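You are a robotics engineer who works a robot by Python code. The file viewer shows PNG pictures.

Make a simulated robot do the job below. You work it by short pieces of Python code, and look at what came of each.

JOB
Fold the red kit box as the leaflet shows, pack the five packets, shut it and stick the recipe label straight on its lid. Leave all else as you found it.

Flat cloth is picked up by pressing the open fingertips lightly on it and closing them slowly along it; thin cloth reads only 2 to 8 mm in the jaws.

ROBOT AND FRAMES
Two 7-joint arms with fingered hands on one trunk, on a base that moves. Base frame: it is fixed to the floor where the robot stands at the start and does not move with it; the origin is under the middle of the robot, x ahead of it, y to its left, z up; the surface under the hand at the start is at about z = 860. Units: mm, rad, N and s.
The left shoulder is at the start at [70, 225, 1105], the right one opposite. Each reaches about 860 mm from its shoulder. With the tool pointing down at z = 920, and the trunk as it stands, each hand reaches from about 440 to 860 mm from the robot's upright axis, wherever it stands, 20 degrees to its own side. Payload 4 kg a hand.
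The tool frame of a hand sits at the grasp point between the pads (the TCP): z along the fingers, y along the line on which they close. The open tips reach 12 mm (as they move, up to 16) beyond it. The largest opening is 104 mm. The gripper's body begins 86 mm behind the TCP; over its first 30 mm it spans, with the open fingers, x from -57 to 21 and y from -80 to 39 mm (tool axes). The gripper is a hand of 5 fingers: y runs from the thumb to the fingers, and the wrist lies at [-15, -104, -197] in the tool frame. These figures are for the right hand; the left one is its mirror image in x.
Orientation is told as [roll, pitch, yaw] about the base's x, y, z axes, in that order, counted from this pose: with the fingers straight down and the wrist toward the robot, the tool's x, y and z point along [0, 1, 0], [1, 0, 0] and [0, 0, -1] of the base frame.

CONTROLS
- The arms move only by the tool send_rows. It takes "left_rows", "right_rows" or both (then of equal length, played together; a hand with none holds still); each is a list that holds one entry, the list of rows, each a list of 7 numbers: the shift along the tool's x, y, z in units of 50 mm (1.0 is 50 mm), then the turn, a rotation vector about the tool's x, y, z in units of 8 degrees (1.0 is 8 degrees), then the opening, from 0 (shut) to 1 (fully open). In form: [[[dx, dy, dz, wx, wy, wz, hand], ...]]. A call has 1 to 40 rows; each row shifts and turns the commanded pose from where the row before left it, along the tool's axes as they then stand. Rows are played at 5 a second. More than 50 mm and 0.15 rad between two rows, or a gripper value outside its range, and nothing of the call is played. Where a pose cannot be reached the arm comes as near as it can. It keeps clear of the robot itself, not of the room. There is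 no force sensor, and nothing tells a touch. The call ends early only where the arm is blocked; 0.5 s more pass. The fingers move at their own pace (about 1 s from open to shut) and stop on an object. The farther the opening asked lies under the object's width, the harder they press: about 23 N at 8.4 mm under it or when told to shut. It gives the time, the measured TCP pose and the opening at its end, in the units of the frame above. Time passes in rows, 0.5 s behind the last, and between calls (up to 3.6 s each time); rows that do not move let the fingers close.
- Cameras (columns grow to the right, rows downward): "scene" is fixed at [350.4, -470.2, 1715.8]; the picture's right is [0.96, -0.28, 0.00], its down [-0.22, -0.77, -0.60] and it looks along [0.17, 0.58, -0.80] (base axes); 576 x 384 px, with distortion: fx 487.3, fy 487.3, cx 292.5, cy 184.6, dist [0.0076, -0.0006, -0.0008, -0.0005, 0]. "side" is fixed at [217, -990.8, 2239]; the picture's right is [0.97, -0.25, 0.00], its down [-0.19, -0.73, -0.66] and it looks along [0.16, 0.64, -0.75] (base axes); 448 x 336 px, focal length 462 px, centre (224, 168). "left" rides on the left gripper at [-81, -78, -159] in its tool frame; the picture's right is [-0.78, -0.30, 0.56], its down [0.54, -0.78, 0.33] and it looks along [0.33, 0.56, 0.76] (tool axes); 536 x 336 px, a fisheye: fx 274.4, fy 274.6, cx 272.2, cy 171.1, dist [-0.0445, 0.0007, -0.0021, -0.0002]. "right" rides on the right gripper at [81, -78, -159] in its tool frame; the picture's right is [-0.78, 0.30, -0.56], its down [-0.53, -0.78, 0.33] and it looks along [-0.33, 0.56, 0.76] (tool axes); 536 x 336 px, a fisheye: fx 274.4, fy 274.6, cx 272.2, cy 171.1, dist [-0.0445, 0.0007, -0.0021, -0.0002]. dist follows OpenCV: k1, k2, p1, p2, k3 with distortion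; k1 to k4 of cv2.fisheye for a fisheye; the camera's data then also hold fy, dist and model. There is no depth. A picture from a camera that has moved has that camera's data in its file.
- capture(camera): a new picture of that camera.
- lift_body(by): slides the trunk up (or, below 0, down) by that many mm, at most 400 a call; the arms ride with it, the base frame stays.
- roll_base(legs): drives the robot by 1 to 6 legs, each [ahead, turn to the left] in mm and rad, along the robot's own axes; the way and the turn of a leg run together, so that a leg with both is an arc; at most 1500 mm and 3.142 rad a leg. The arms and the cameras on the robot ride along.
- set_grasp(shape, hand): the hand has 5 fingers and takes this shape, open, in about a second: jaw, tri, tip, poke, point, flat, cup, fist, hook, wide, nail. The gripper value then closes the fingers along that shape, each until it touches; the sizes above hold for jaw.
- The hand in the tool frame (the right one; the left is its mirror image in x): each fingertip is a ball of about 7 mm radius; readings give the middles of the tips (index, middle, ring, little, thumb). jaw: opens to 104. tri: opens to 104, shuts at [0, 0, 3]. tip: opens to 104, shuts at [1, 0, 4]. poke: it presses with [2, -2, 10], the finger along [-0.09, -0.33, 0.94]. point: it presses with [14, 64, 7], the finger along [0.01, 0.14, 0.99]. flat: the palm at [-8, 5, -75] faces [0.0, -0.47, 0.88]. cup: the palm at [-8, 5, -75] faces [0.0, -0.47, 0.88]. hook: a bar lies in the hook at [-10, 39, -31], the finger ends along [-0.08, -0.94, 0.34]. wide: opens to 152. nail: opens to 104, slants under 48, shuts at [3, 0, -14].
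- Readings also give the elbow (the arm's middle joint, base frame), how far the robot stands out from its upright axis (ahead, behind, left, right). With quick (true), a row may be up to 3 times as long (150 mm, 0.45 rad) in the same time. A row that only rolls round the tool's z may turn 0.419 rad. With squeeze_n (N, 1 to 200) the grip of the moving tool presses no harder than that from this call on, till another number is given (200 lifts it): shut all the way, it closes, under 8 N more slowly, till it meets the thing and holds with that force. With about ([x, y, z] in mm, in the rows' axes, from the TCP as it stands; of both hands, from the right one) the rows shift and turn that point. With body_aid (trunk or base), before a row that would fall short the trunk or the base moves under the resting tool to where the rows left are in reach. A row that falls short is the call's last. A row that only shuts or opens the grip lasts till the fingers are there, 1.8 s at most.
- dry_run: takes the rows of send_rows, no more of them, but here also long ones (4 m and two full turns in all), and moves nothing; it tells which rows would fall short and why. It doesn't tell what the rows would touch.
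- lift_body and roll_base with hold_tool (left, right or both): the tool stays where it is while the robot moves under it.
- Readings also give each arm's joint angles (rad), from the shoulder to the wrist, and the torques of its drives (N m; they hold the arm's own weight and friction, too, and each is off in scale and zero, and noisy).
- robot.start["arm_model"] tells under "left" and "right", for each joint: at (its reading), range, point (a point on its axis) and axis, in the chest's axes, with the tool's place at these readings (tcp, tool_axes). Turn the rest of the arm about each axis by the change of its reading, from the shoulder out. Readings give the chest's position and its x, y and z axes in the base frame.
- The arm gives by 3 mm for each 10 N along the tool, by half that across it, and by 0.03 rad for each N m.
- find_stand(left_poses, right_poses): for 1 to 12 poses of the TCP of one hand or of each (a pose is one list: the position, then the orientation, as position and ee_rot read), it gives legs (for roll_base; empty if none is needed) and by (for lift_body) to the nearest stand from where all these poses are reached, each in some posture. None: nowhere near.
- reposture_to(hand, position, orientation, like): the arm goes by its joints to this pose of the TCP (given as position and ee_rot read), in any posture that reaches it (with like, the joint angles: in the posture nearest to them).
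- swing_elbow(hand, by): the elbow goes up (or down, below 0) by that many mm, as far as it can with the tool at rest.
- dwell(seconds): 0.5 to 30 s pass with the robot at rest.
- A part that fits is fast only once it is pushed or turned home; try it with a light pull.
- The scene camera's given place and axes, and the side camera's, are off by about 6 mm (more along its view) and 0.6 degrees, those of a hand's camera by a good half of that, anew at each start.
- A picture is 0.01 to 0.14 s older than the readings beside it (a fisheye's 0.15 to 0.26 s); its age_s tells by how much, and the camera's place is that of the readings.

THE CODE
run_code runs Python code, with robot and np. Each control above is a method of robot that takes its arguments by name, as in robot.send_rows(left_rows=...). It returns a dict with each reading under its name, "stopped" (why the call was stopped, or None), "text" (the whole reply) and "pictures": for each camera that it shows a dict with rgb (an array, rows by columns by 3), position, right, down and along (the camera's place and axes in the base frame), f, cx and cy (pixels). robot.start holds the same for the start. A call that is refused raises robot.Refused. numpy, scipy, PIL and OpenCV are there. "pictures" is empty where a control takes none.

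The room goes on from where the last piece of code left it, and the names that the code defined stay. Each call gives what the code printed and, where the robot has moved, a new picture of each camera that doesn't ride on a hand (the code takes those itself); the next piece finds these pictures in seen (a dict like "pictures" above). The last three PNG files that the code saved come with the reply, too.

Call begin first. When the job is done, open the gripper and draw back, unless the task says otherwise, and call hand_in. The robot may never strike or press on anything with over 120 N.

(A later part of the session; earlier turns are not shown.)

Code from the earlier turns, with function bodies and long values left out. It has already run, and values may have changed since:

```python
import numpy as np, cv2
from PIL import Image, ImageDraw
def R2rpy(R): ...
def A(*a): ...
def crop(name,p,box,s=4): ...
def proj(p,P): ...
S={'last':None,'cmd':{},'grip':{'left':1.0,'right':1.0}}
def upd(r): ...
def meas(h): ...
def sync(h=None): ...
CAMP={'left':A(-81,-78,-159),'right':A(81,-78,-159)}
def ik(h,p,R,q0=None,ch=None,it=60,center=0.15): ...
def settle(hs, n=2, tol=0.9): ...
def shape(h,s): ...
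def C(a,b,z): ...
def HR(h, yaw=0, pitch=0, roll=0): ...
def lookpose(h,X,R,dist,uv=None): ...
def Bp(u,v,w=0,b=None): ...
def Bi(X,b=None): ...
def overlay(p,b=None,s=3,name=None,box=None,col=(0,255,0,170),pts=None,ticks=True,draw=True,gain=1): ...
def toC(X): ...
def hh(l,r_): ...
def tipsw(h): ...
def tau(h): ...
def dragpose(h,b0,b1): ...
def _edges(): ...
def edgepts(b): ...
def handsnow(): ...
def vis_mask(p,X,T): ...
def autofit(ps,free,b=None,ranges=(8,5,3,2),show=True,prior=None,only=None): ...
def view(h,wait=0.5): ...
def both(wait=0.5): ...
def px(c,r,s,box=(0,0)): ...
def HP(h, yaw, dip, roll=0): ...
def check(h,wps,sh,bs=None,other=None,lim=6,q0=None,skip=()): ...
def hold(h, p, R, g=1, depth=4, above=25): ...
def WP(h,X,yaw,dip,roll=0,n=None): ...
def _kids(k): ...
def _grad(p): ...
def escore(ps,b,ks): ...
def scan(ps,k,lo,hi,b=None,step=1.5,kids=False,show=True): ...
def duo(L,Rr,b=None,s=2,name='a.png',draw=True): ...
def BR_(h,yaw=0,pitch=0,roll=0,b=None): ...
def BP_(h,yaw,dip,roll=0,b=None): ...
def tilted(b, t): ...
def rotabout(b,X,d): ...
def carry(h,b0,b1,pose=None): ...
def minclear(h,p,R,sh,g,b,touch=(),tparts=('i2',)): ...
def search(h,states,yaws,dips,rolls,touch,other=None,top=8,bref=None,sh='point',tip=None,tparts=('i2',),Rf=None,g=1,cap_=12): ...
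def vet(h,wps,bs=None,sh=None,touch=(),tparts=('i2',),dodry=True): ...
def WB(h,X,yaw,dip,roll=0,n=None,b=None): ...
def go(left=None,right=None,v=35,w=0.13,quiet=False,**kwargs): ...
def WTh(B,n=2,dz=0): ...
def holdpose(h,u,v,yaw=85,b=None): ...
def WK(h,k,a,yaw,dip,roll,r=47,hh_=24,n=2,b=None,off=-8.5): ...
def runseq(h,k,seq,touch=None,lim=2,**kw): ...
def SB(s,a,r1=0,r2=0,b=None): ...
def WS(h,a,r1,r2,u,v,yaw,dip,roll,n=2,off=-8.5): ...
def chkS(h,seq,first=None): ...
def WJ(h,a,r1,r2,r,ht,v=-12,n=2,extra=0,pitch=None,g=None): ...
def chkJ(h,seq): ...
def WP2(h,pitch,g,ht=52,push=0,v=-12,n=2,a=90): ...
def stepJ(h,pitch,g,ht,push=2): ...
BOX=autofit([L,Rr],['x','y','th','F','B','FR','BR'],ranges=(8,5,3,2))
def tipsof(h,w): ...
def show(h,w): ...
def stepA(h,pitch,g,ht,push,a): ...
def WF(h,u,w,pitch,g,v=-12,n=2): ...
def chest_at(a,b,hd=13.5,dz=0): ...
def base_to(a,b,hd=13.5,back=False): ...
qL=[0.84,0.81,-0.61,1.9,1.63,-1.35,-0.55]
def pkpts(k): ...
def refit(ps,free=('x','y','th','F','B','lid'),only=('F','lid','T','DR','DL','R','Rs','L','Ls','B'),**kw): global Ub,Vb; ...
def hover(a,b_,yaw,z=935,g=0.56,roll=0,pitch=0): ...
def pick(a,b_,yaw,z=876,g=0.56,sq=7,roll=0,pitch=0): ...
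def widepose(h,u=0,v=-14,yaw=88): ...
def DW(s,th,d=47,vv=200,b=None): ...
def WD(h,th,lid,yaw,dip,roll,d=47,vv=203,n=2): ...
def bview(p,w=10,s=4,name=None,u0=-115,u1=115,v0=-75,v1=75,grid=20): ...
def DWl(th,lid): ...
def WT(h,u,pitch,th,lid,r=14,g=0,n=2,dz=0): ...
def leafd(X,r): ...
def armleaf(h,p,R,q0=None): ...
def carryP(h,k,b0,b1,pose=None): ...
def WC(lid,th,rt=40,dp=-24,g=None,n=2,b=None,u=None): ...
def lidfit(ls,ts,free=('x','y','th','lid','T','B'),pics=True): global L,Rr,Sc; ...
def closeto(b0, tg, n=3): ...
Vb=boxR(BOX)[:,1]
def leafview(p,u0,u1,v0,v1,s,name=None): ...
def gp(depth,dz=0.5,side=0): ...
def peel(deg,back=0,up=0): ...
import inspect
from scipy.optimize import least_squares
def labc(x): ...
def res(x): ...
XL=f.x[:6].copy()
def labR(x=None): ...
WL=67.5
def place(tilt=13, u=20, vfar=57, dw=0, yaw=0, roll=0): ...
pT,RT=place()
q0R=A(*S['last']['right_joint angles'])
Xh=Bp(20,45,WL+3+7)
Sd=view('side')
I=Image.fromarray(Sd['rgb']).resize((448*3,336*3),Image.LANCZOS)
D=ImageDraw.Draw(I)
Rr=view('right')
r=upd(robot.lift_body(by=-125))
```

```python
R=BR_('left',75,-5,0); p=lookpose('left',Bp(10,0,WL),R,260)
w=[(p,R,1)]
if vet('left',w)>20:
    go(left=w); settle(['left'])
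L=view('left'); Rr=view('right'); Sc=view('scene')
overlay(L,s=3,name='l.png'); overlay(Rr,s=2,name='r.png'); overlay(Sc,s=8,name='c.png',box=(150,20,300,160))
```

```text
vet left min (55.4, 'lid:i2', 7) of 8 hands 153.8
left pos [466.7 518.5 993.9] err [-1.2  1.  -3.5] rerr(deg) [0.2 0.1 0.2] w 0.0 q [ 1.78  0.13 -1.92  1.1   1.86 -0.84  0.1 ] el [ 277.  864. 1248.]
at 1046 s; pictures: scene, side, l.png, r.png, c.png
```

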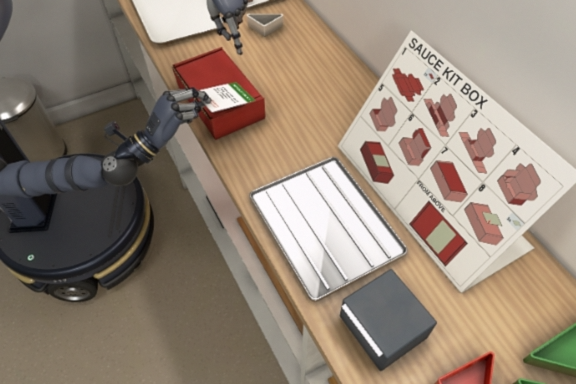

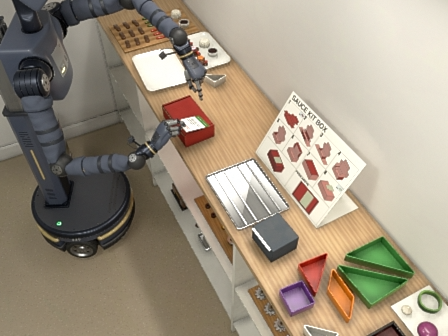

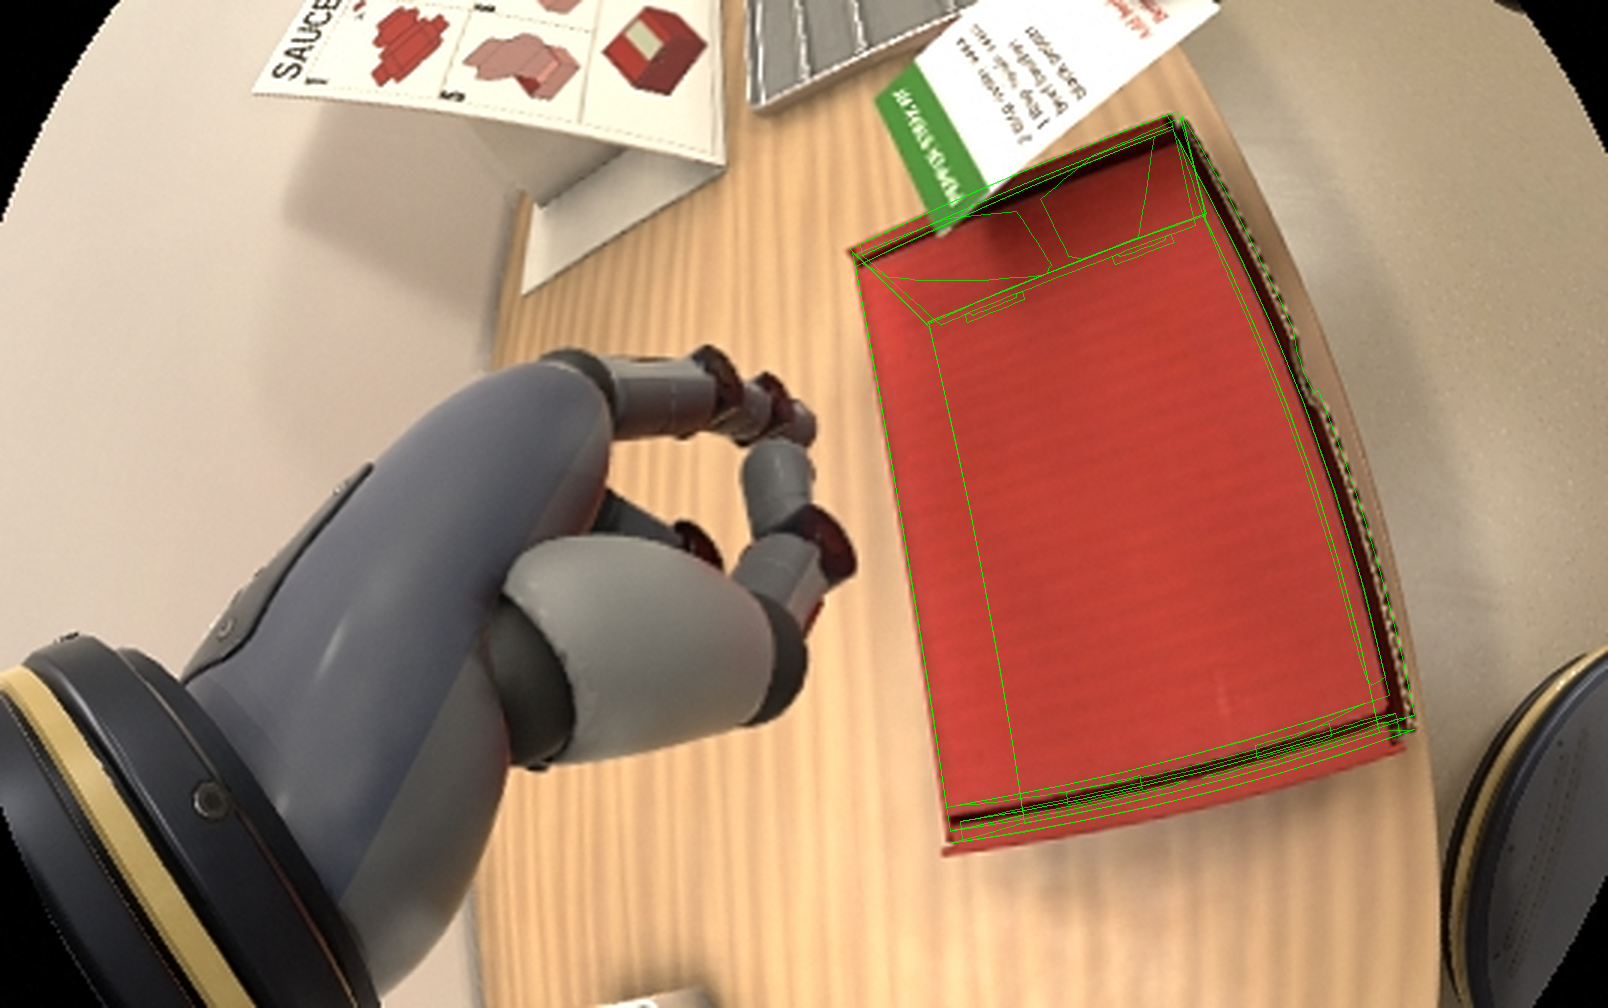

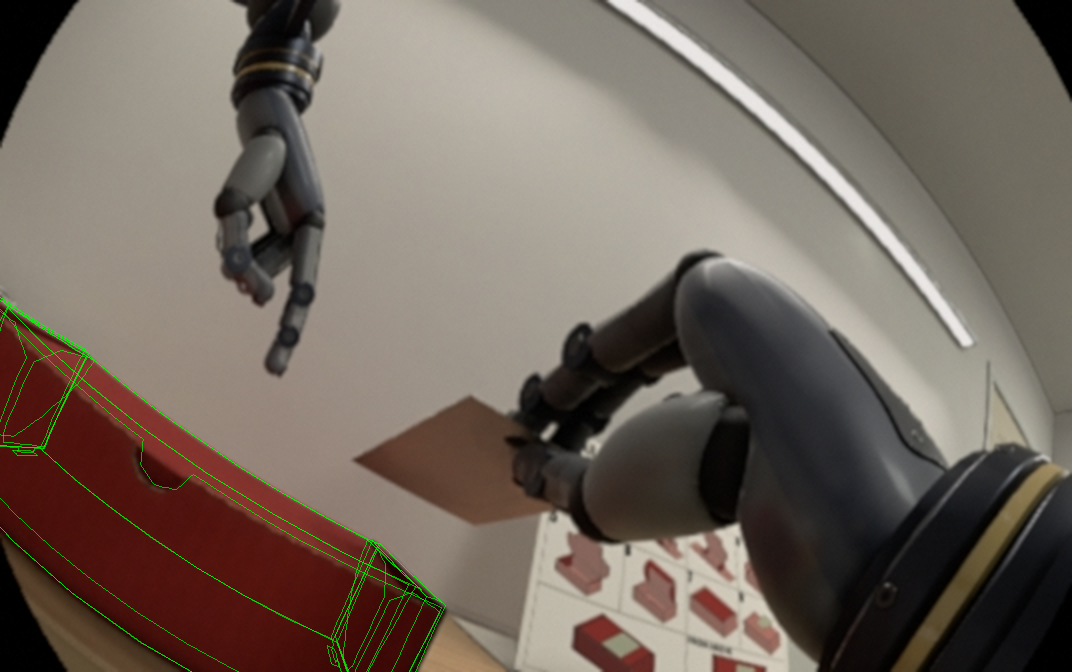

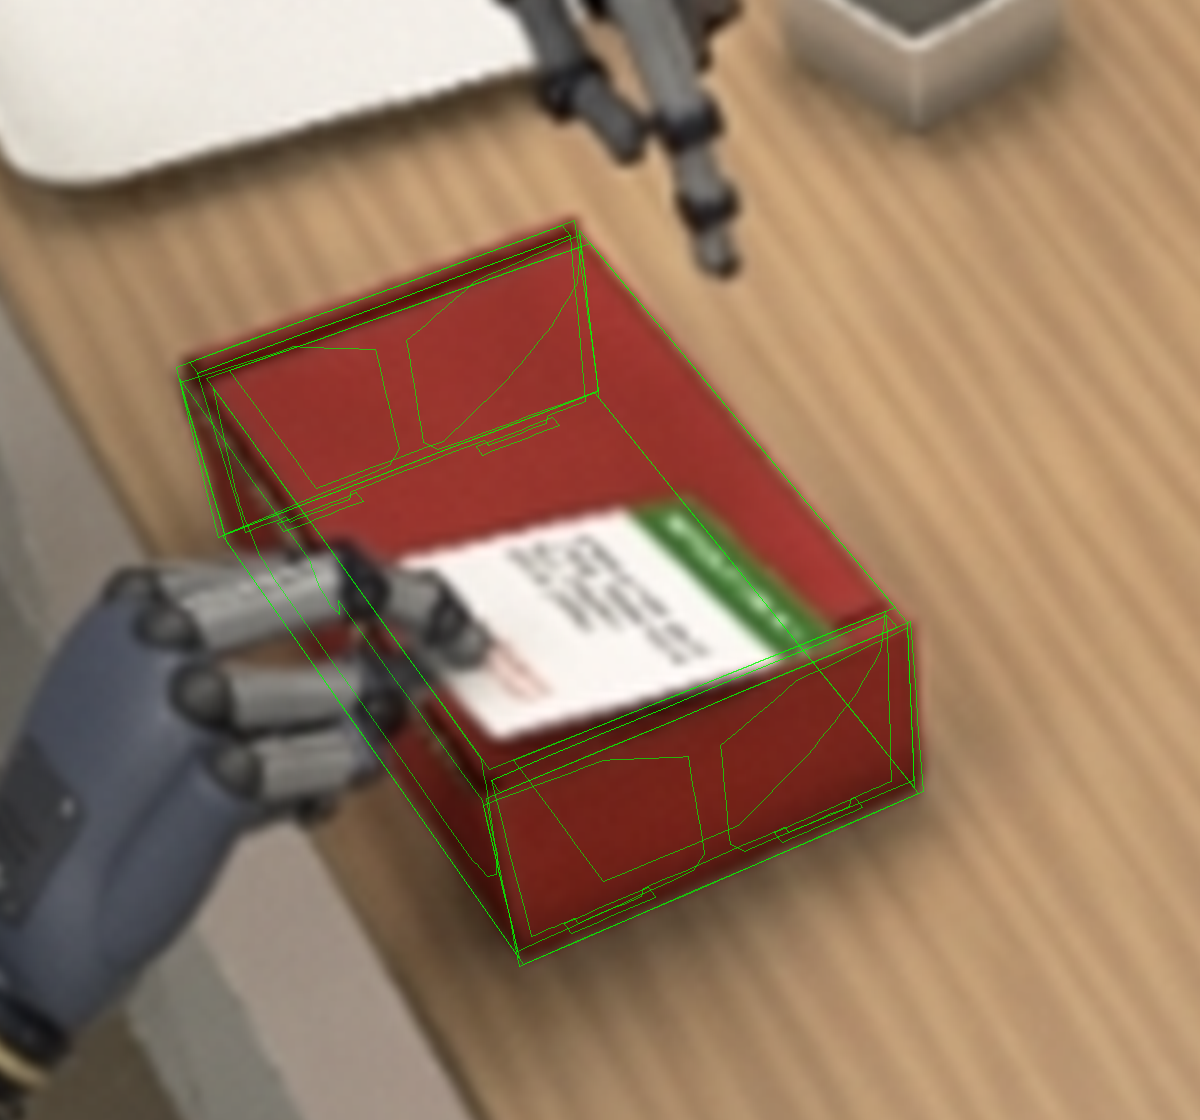

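```python
b=refit([L,Rr],free=('x','y','th'),only=['lid','F','R','Rs','L','Ls'])
print({k:round(BOX[k],1) for k in('x','y','th')})
bview(L,WL,5,'l.png',u0=-130,u1=160,v0=-100,v1=90)
crop('r.png',Rr,(160,180,300,280),10)
```

```text
fit {'x': 425.6, 'y': 447.2, 'th': 15.7} n {} med 0.29 C [518.3 335.5 862. ]
{'x': 425.6, 'y': 447.2, 'th': 15.7}
at 1046 s; pictures: l.png, r.png
```

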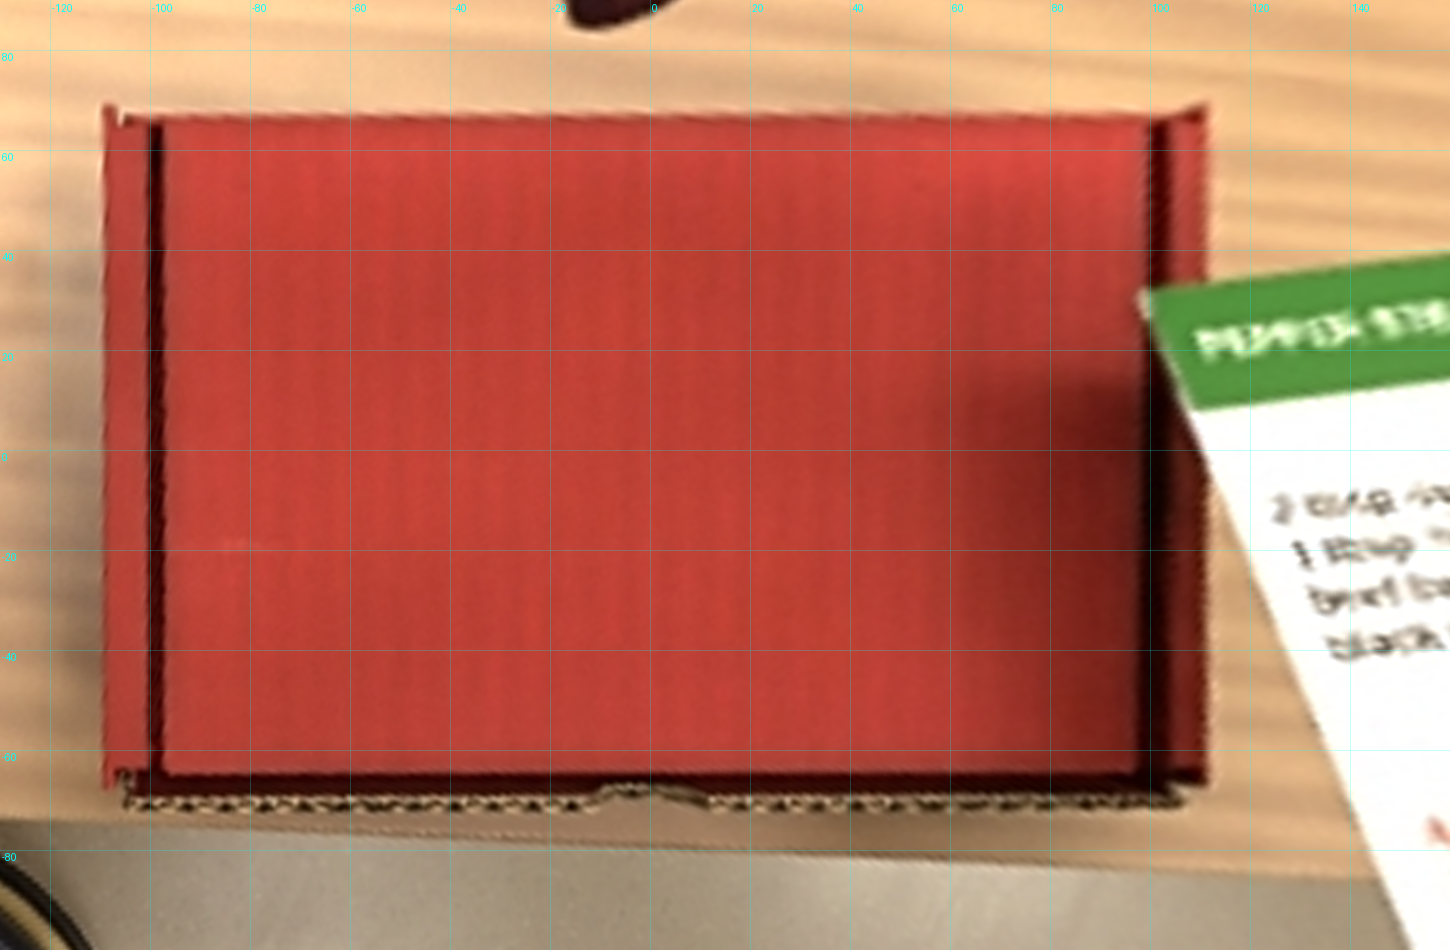

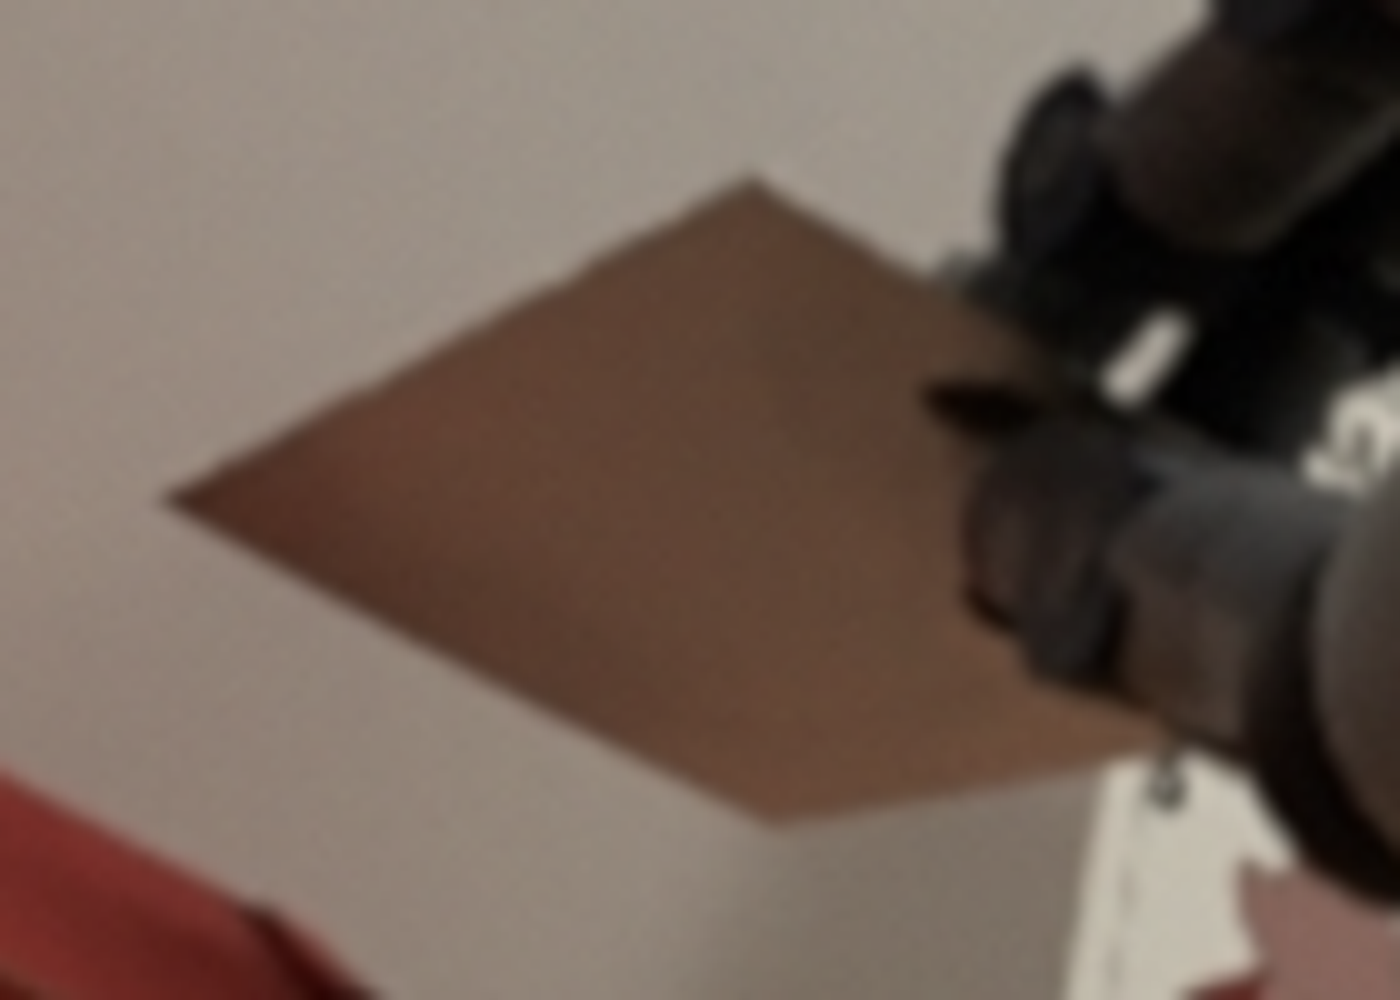

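```python
p,R=place(13,20,58,24)
w=[(p+A(0,0,10),R,0),(p,R,0)]
if vet('right',w)>10:
    go(right=w,v=20,w=0.06); settle(['right'])
L=view('left'); Rr=view('right'); Sc=view('scene')
def labw():
    pm,Rm=meas('right')[:2]; return [pm+Rm@c for c in labc(XL)]
print(np.round([Bi(c) for c in labw()],1))
print([np.round(proj(L,c),1) for c in labw()])
crop('l.png',L,(270,20,510,200),7); crop('r.png',Rr,(100,160,320,320),8); crop('c.png',Sc,(150,30,280,150),10)
```

```text
vet right min (22.7, 'F:t0', 7) of 8 hands 83.2
right pos [386.8 418.  975.5] err [-1.1  0.3 -1.9] rerr(deg) [0.2 0.4 0.2] w 0.1 q [-0.    0.1   0.04  1.82  2.19 -0.43 -1.92] el [-120.  425.  855.]
[[-17.4 -53.4 116.9]
 [-18.4  57.9  90.8]
 [ 57.8  58.4  90.5]
 [ 58.8 -52.8 116.6]]
[array([[422.6, 125.5]]), array([[299.1, 181.6]]), array([[286.5, 109.1]]), array([[386.2,  48.2]])]
at 1051 s; pictures: scene, side, l.png, r.png, c.png
```

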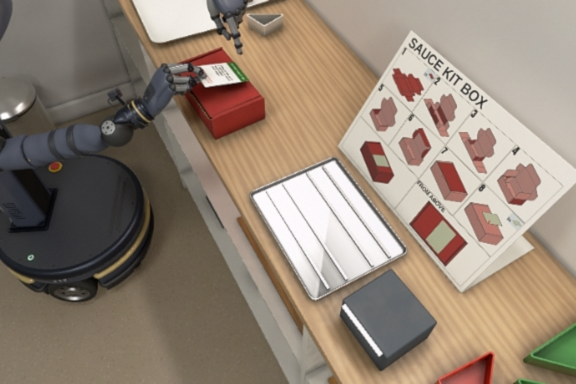

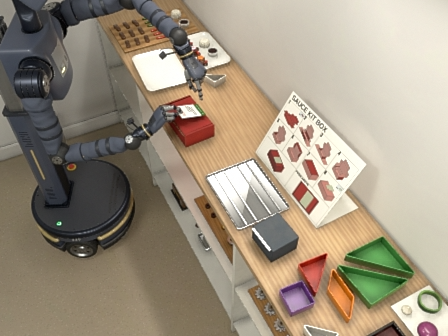

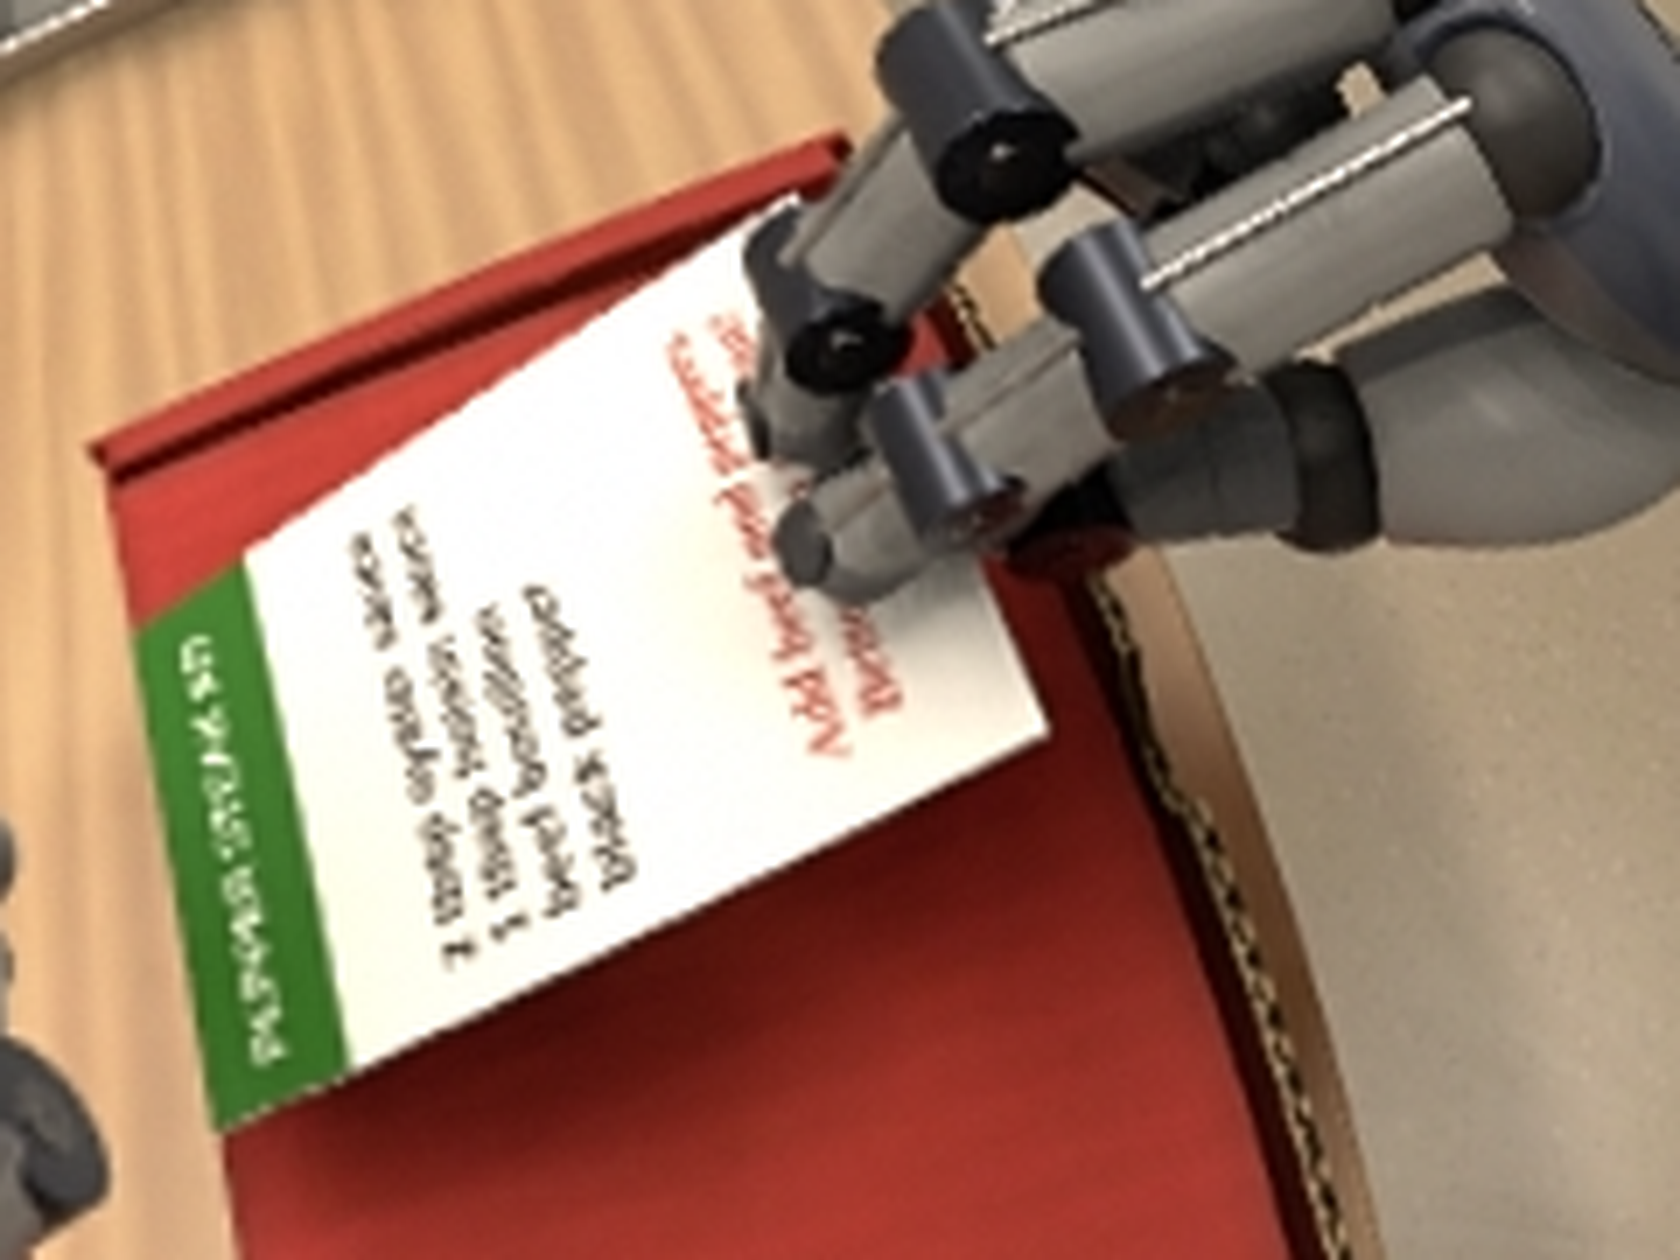

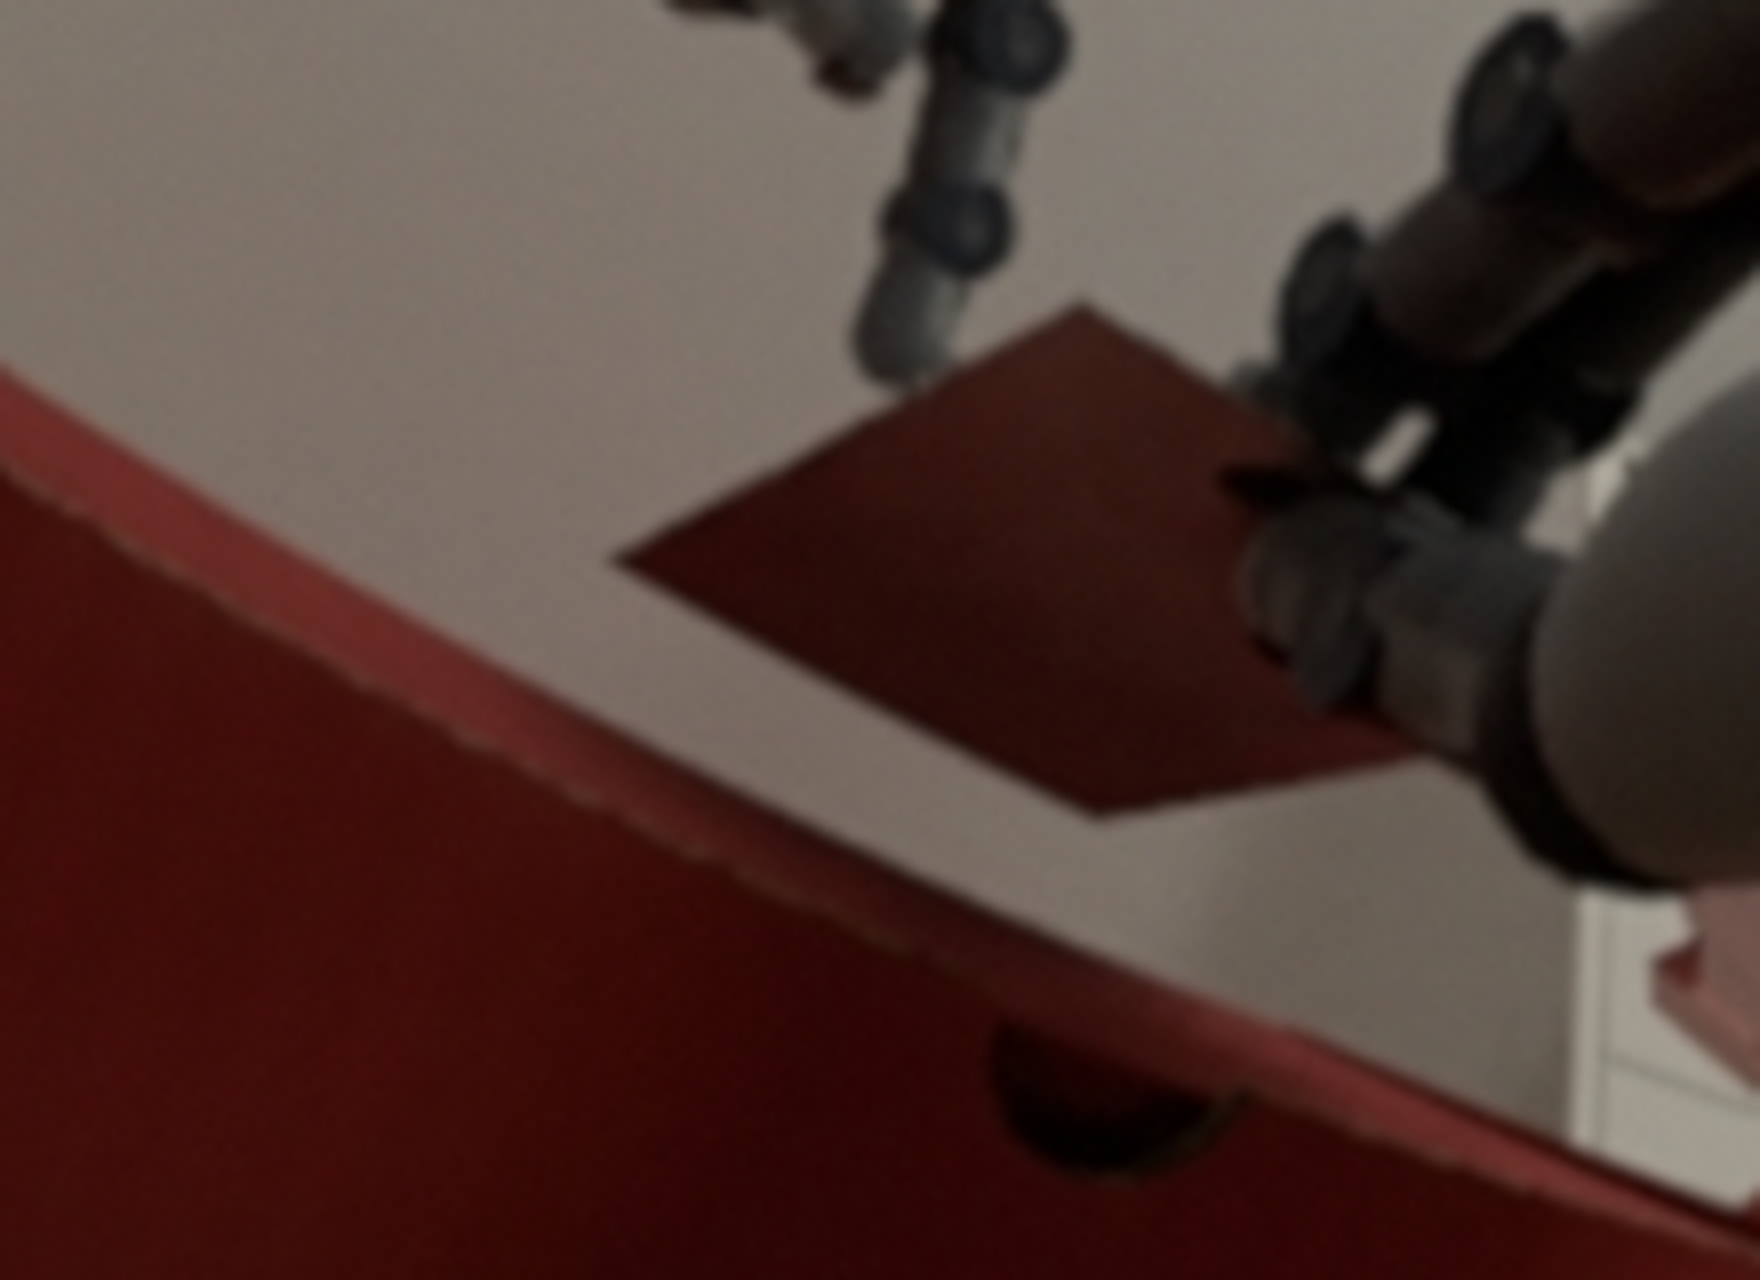

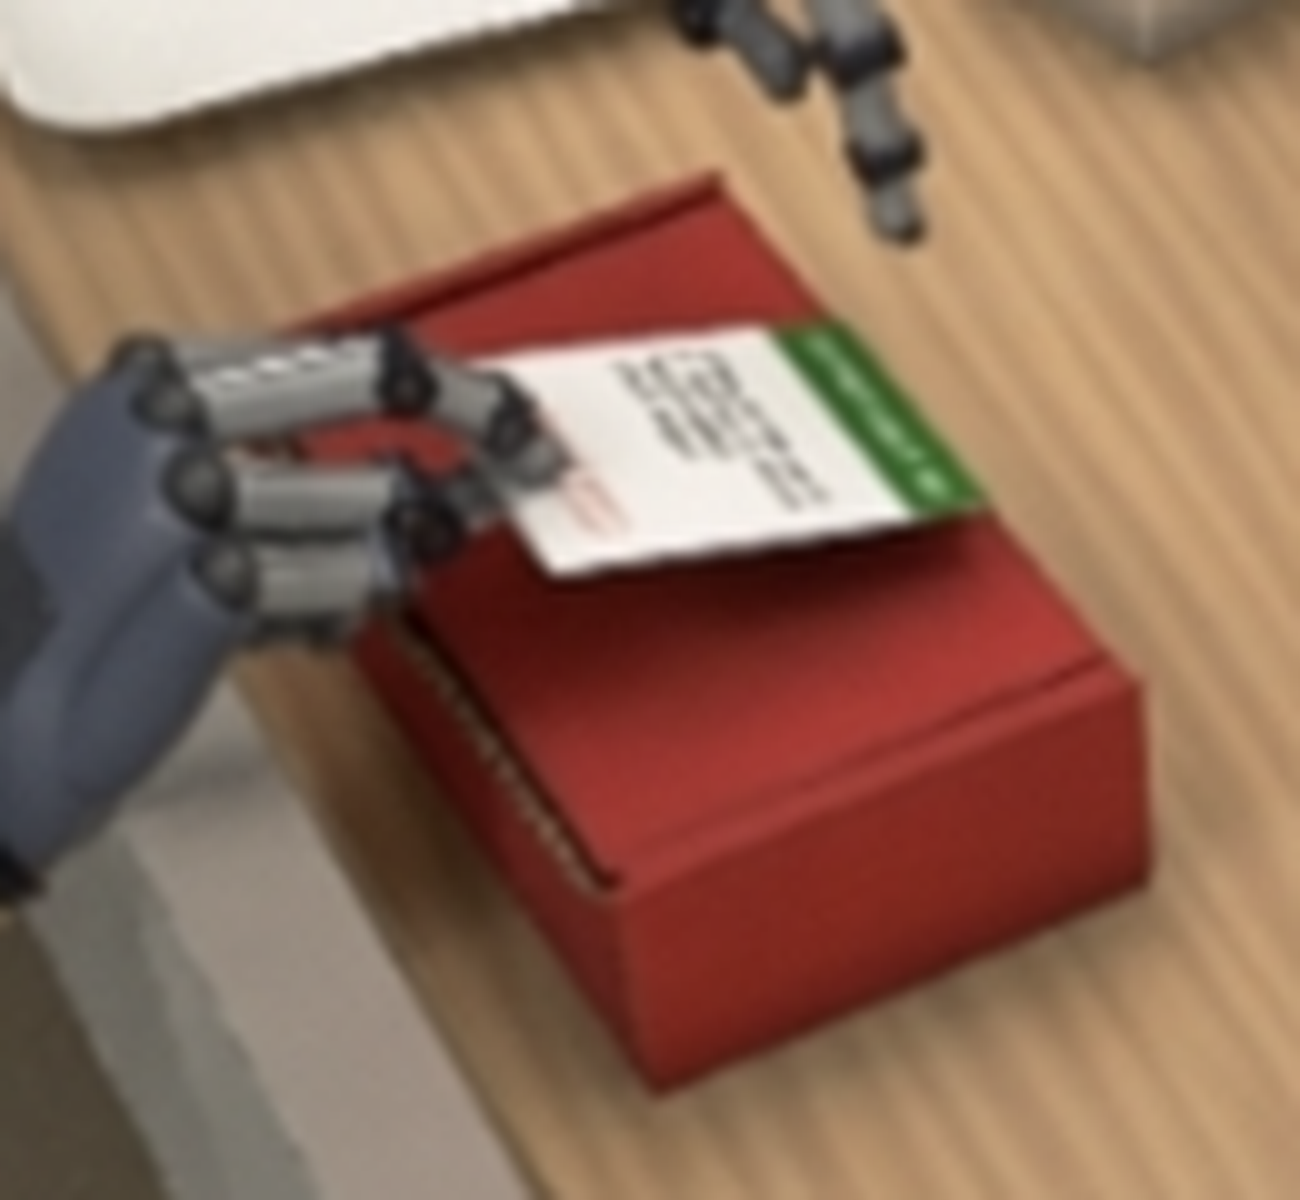

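```python
def fitlab(obs,x0=None):
    pm,Rm=meas('right')[:2]
    def res(x):
        cs=[pm+Rm@c for c in labc(x)]; r=[]
        for P_,d,wt in obs:
            for i,o in d.items(): r+=list(wt*(np.ravel(proj(P_,cs[i]))-np.ravel(o)))
        return r
    f=least_squares(res,XL if x0 is None else x0); print('x',f.x.round(1),'res',np.round(f.fun,1))
    cs=np.array([Bi(pm+Rm@c) for c in labc(f.x)]); print(cs.round(1))
    ax=(cs[1]+cs[2]-cs[0]-cs[3]); ed=cs[2]-cs[1]
    print('yaw long',np.degrees(np.arctan2(-ax[0],ax[1])).round(2),'yaw edge',np.degrees(np.arctan2(ed[1],ed[0])).round(2),'tilt',np.degrees(np.arctan2(-ax[2],ax[1])).round(1),'roll',np.degrees(np.arctan2(ed[2],ed[0])).round(1))
    return f.x
oL={i:px(*c,7,(270,20)) for i,c in enumerate([(1050,736),(217,1134),(133,633),(797,193)])}
oR={i:px(*c,8,(100,160)) for i,c in enumerate([(1083,298),(607,560),(1098,822)])}
oS={i+1:px(*c,10,(150,30)) for i,c in enumerate([(838,315),(988,505),(552,578)])}
x1=fitlab([(L,oL,1)]); x2=fitlab([(L,oL,1),(Rr,oR,1)]); x3=fitlab([(L,oL,1),(Rr,oR,1),(Sc,oS,0.3)])
bview(L,WL+20,5,'l.png',u0=-130,u1=130,v0=-100,v1=90)
```

```text
x [ 0.  -2.5 49.4  4.6  3.  -1.8] res [-0.1 -0.   0.1  0.  -0.1  0.1  0.2 -0. ]
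[[-16.7 -51.2 118.5]
 [-17.   58.5  86.2]
 [ 59.2  58.6  86. ]
 [ 59.5 -51.  118.4]]
yaw long 0.14 yaw edge 0.1 tilt 16.4 roll -0.1
x [-0.2 -2.6 49.4  4.5  3.  -1.4] res [-0.2 -0.3 -0.  -0.2  0.1 -0.   0.3  0.  -0.1  0.  -0.4  0.1 -0.1 -0.3]
[[-16.5 -51.2 118.6]
 [-16.8  58.5  86.4]
 [ 59.4  58.5  85.8]
 [ 59.7 -51.2 118. ]]
yaw long 0.15 yaw edge 0.01 tilt 16.4 roll -0.4
x [-0.2 -2.6 49.4  4.5  3.  -1.4] res [-0.2 -0.3 -0.  -0.2  0.1 -0.   0.3  0.  -0.1  0.  -0.4  0.1 -0.1 -0.3  0.3  0.3  0.3  0.1  0.1 -0.3]
[[-16.5 -51.2 118.6]
 [-16.8  58.5  86.4]
 [ 59.4  58.5  85.8]
 [ 59.7 -51.2 118. ]]
yaw long 0.16 yaw edge 0.02 tilt 16.4 roll -0.5
at 1051 s; pictures: l.png
```

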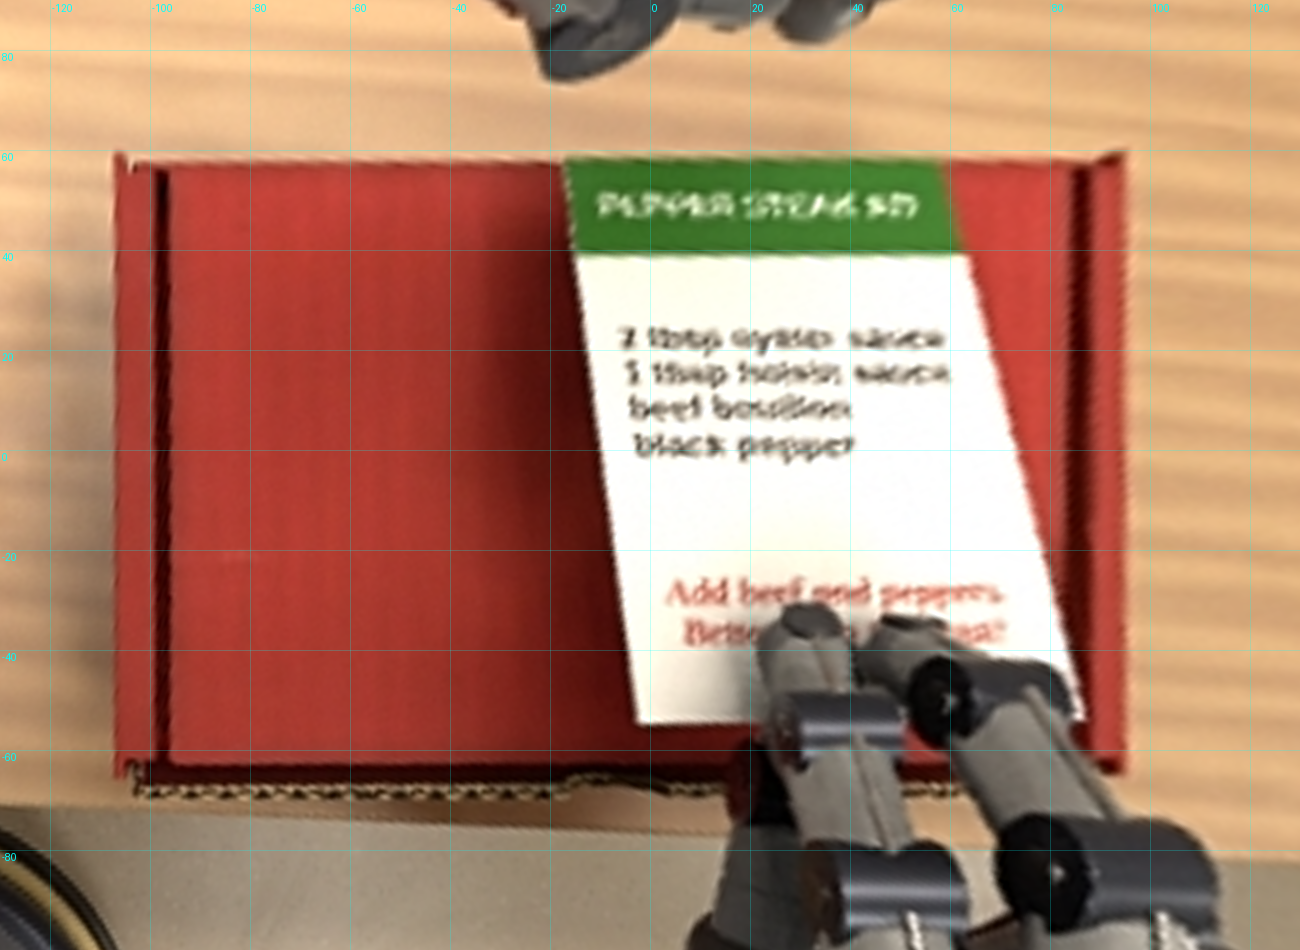

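```python
XL=x2.copy()
for tilt in(15,16.4,18):
    p,R=place(tilt,20,58,0)
    print(tilt,Bi(p).round(1),[(g,dv,minclear('right',p+Vb*dv,R,'tri',g,BOX)) for g,dv in((0,0),(0.1,0),(0.1,-15),(0.1,-30))])
p,R=place(16.4,20,58,0)
Xh=Bp(20,46,WL+12*np.tan(np.radians(16.4))+7.3)
for yaw,dip in((60,60),(75,60),(75,75),(90,60),(60,75),(75,85)):
    w=WB('left',Xh,yaw,dip); l=ik('left',w[0],w[1],q0=A(*S['last']['left_joint angles']))
    print(yaw,dip,l[0].round(2),round(float(l[1]),1),round(float(l[3]),2),minclear('left',w[0],w[1],'point',1,BOX,('lid',),('i2',)),hh((w[0],w[1],'point',1),(p,R,'tri',0.1)),'cam',Bi(w[0]+w[1]@CAMP['left']).round())
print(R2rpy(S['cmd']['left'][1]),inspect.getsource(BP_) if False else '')
print(Bi(tipsw('left')[0]) if hasattr(tipsw('left'),'__len__') else tipsw('left'))
```

```text
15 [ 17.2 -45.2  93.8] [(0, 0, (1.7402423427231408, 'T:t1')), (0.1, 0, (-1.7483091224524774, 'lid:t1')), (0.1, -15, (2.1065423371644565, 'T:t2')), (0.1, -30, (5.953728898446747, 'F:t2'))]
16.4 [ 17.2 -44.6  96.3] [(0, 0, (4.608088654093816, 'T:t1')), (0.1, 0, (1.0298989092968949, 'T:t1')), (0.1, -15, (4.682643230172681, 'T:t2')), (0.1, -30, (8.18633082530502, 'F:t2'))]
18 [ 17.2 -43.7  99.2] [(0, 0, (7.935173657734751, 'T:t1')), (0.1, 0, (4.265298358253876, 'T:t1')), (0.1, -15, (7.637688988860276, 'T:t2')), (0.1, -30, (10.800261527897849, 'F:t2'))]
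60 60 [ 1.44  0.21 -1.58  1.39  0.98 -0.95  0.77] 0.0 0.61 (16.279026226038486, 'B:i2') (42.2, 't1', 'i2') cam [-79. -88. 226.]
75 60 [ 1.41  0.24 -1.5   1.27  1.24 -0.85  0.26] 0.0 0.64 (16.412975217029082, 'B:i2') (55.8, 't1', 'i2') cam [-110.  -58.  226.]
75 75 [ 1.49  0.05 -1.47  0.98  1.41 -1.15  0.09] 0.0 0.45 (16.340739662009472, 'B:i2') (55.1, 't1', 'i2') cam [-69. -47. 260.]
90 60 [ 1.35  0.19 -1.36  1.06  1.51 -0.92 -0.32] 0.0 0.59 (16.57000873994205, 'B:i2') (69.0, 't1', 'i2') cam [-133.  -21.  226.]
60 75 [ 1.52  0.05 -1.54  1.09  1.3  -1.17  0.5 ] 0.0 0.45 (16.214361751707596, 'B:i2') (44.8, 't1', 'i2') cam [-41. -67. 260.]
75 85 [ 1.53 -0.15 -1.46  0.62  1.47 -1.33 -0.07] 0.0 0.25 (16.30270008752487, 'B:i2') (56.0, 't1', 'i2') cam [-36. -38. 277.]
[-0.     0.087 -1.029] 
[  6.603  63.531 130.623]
at 1051 s; pictures: none, as the robot has not moved
```

```python
TILT=17.5
p,R=place(TILT,20,58,4)
Xh=Bp(20,46,WL+12*np.tan(np.radians(TILT))+7.3)
wl=[WB('left',Xh+A(0,0,28),80,70)]
print(vet('left',wl))
go(right=(p,R,0),left=wl,v=15,w=0.06); settle(['right','left'])
L=view('left'); Rr=view('right'); Sc=view('scene')
print(np.round([Bi(c) for c in labw()],1), Bi(tipsw('left')[0]).round(1))
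overlay(L,s=3,name='l.png',pts=labw(),draw=False); overlay(Rr,s=7,name='r.png',box=(100,160,320,320),pts=labw(),draw=False)
bview(L,WL+4,5,'c.png',u0=-130,u1=130,v0=-100,v1=90)
```

```text
vet left min (30.7, 'lid:i2', 1) of 2 hands 63.4
30.7
left pos [459.8 504.4 976.3] err [-0.5  0.1  2.1] rerr(deg) [0.1 0.4 0.3] w 0.0 q [ 1.73  0.09 -1.88  1.04  1.88 -0.87 -0.02] el [ 282.  847. 1232.]
right pos [389.2 418.5 965. ] err [ 1.2 -0.2  0.7] rerr(deg) [ 0.1  0.2 -0.2] w 0.1 q [-0.    0.1   0.04  1.8   2.17 -0.44 -1.92] el [-119.  425.  858.]
[[-17.5 -49.7 106.8]
 [-17.3  59.3  72.1]
 [ 58.9  59.   71.9]
 [ 58.7 -49.9 106.6]] [ 18.1  46.4 106.5]
at 1054 s; pictures: scene, side, l.png, r.png, c.png
```

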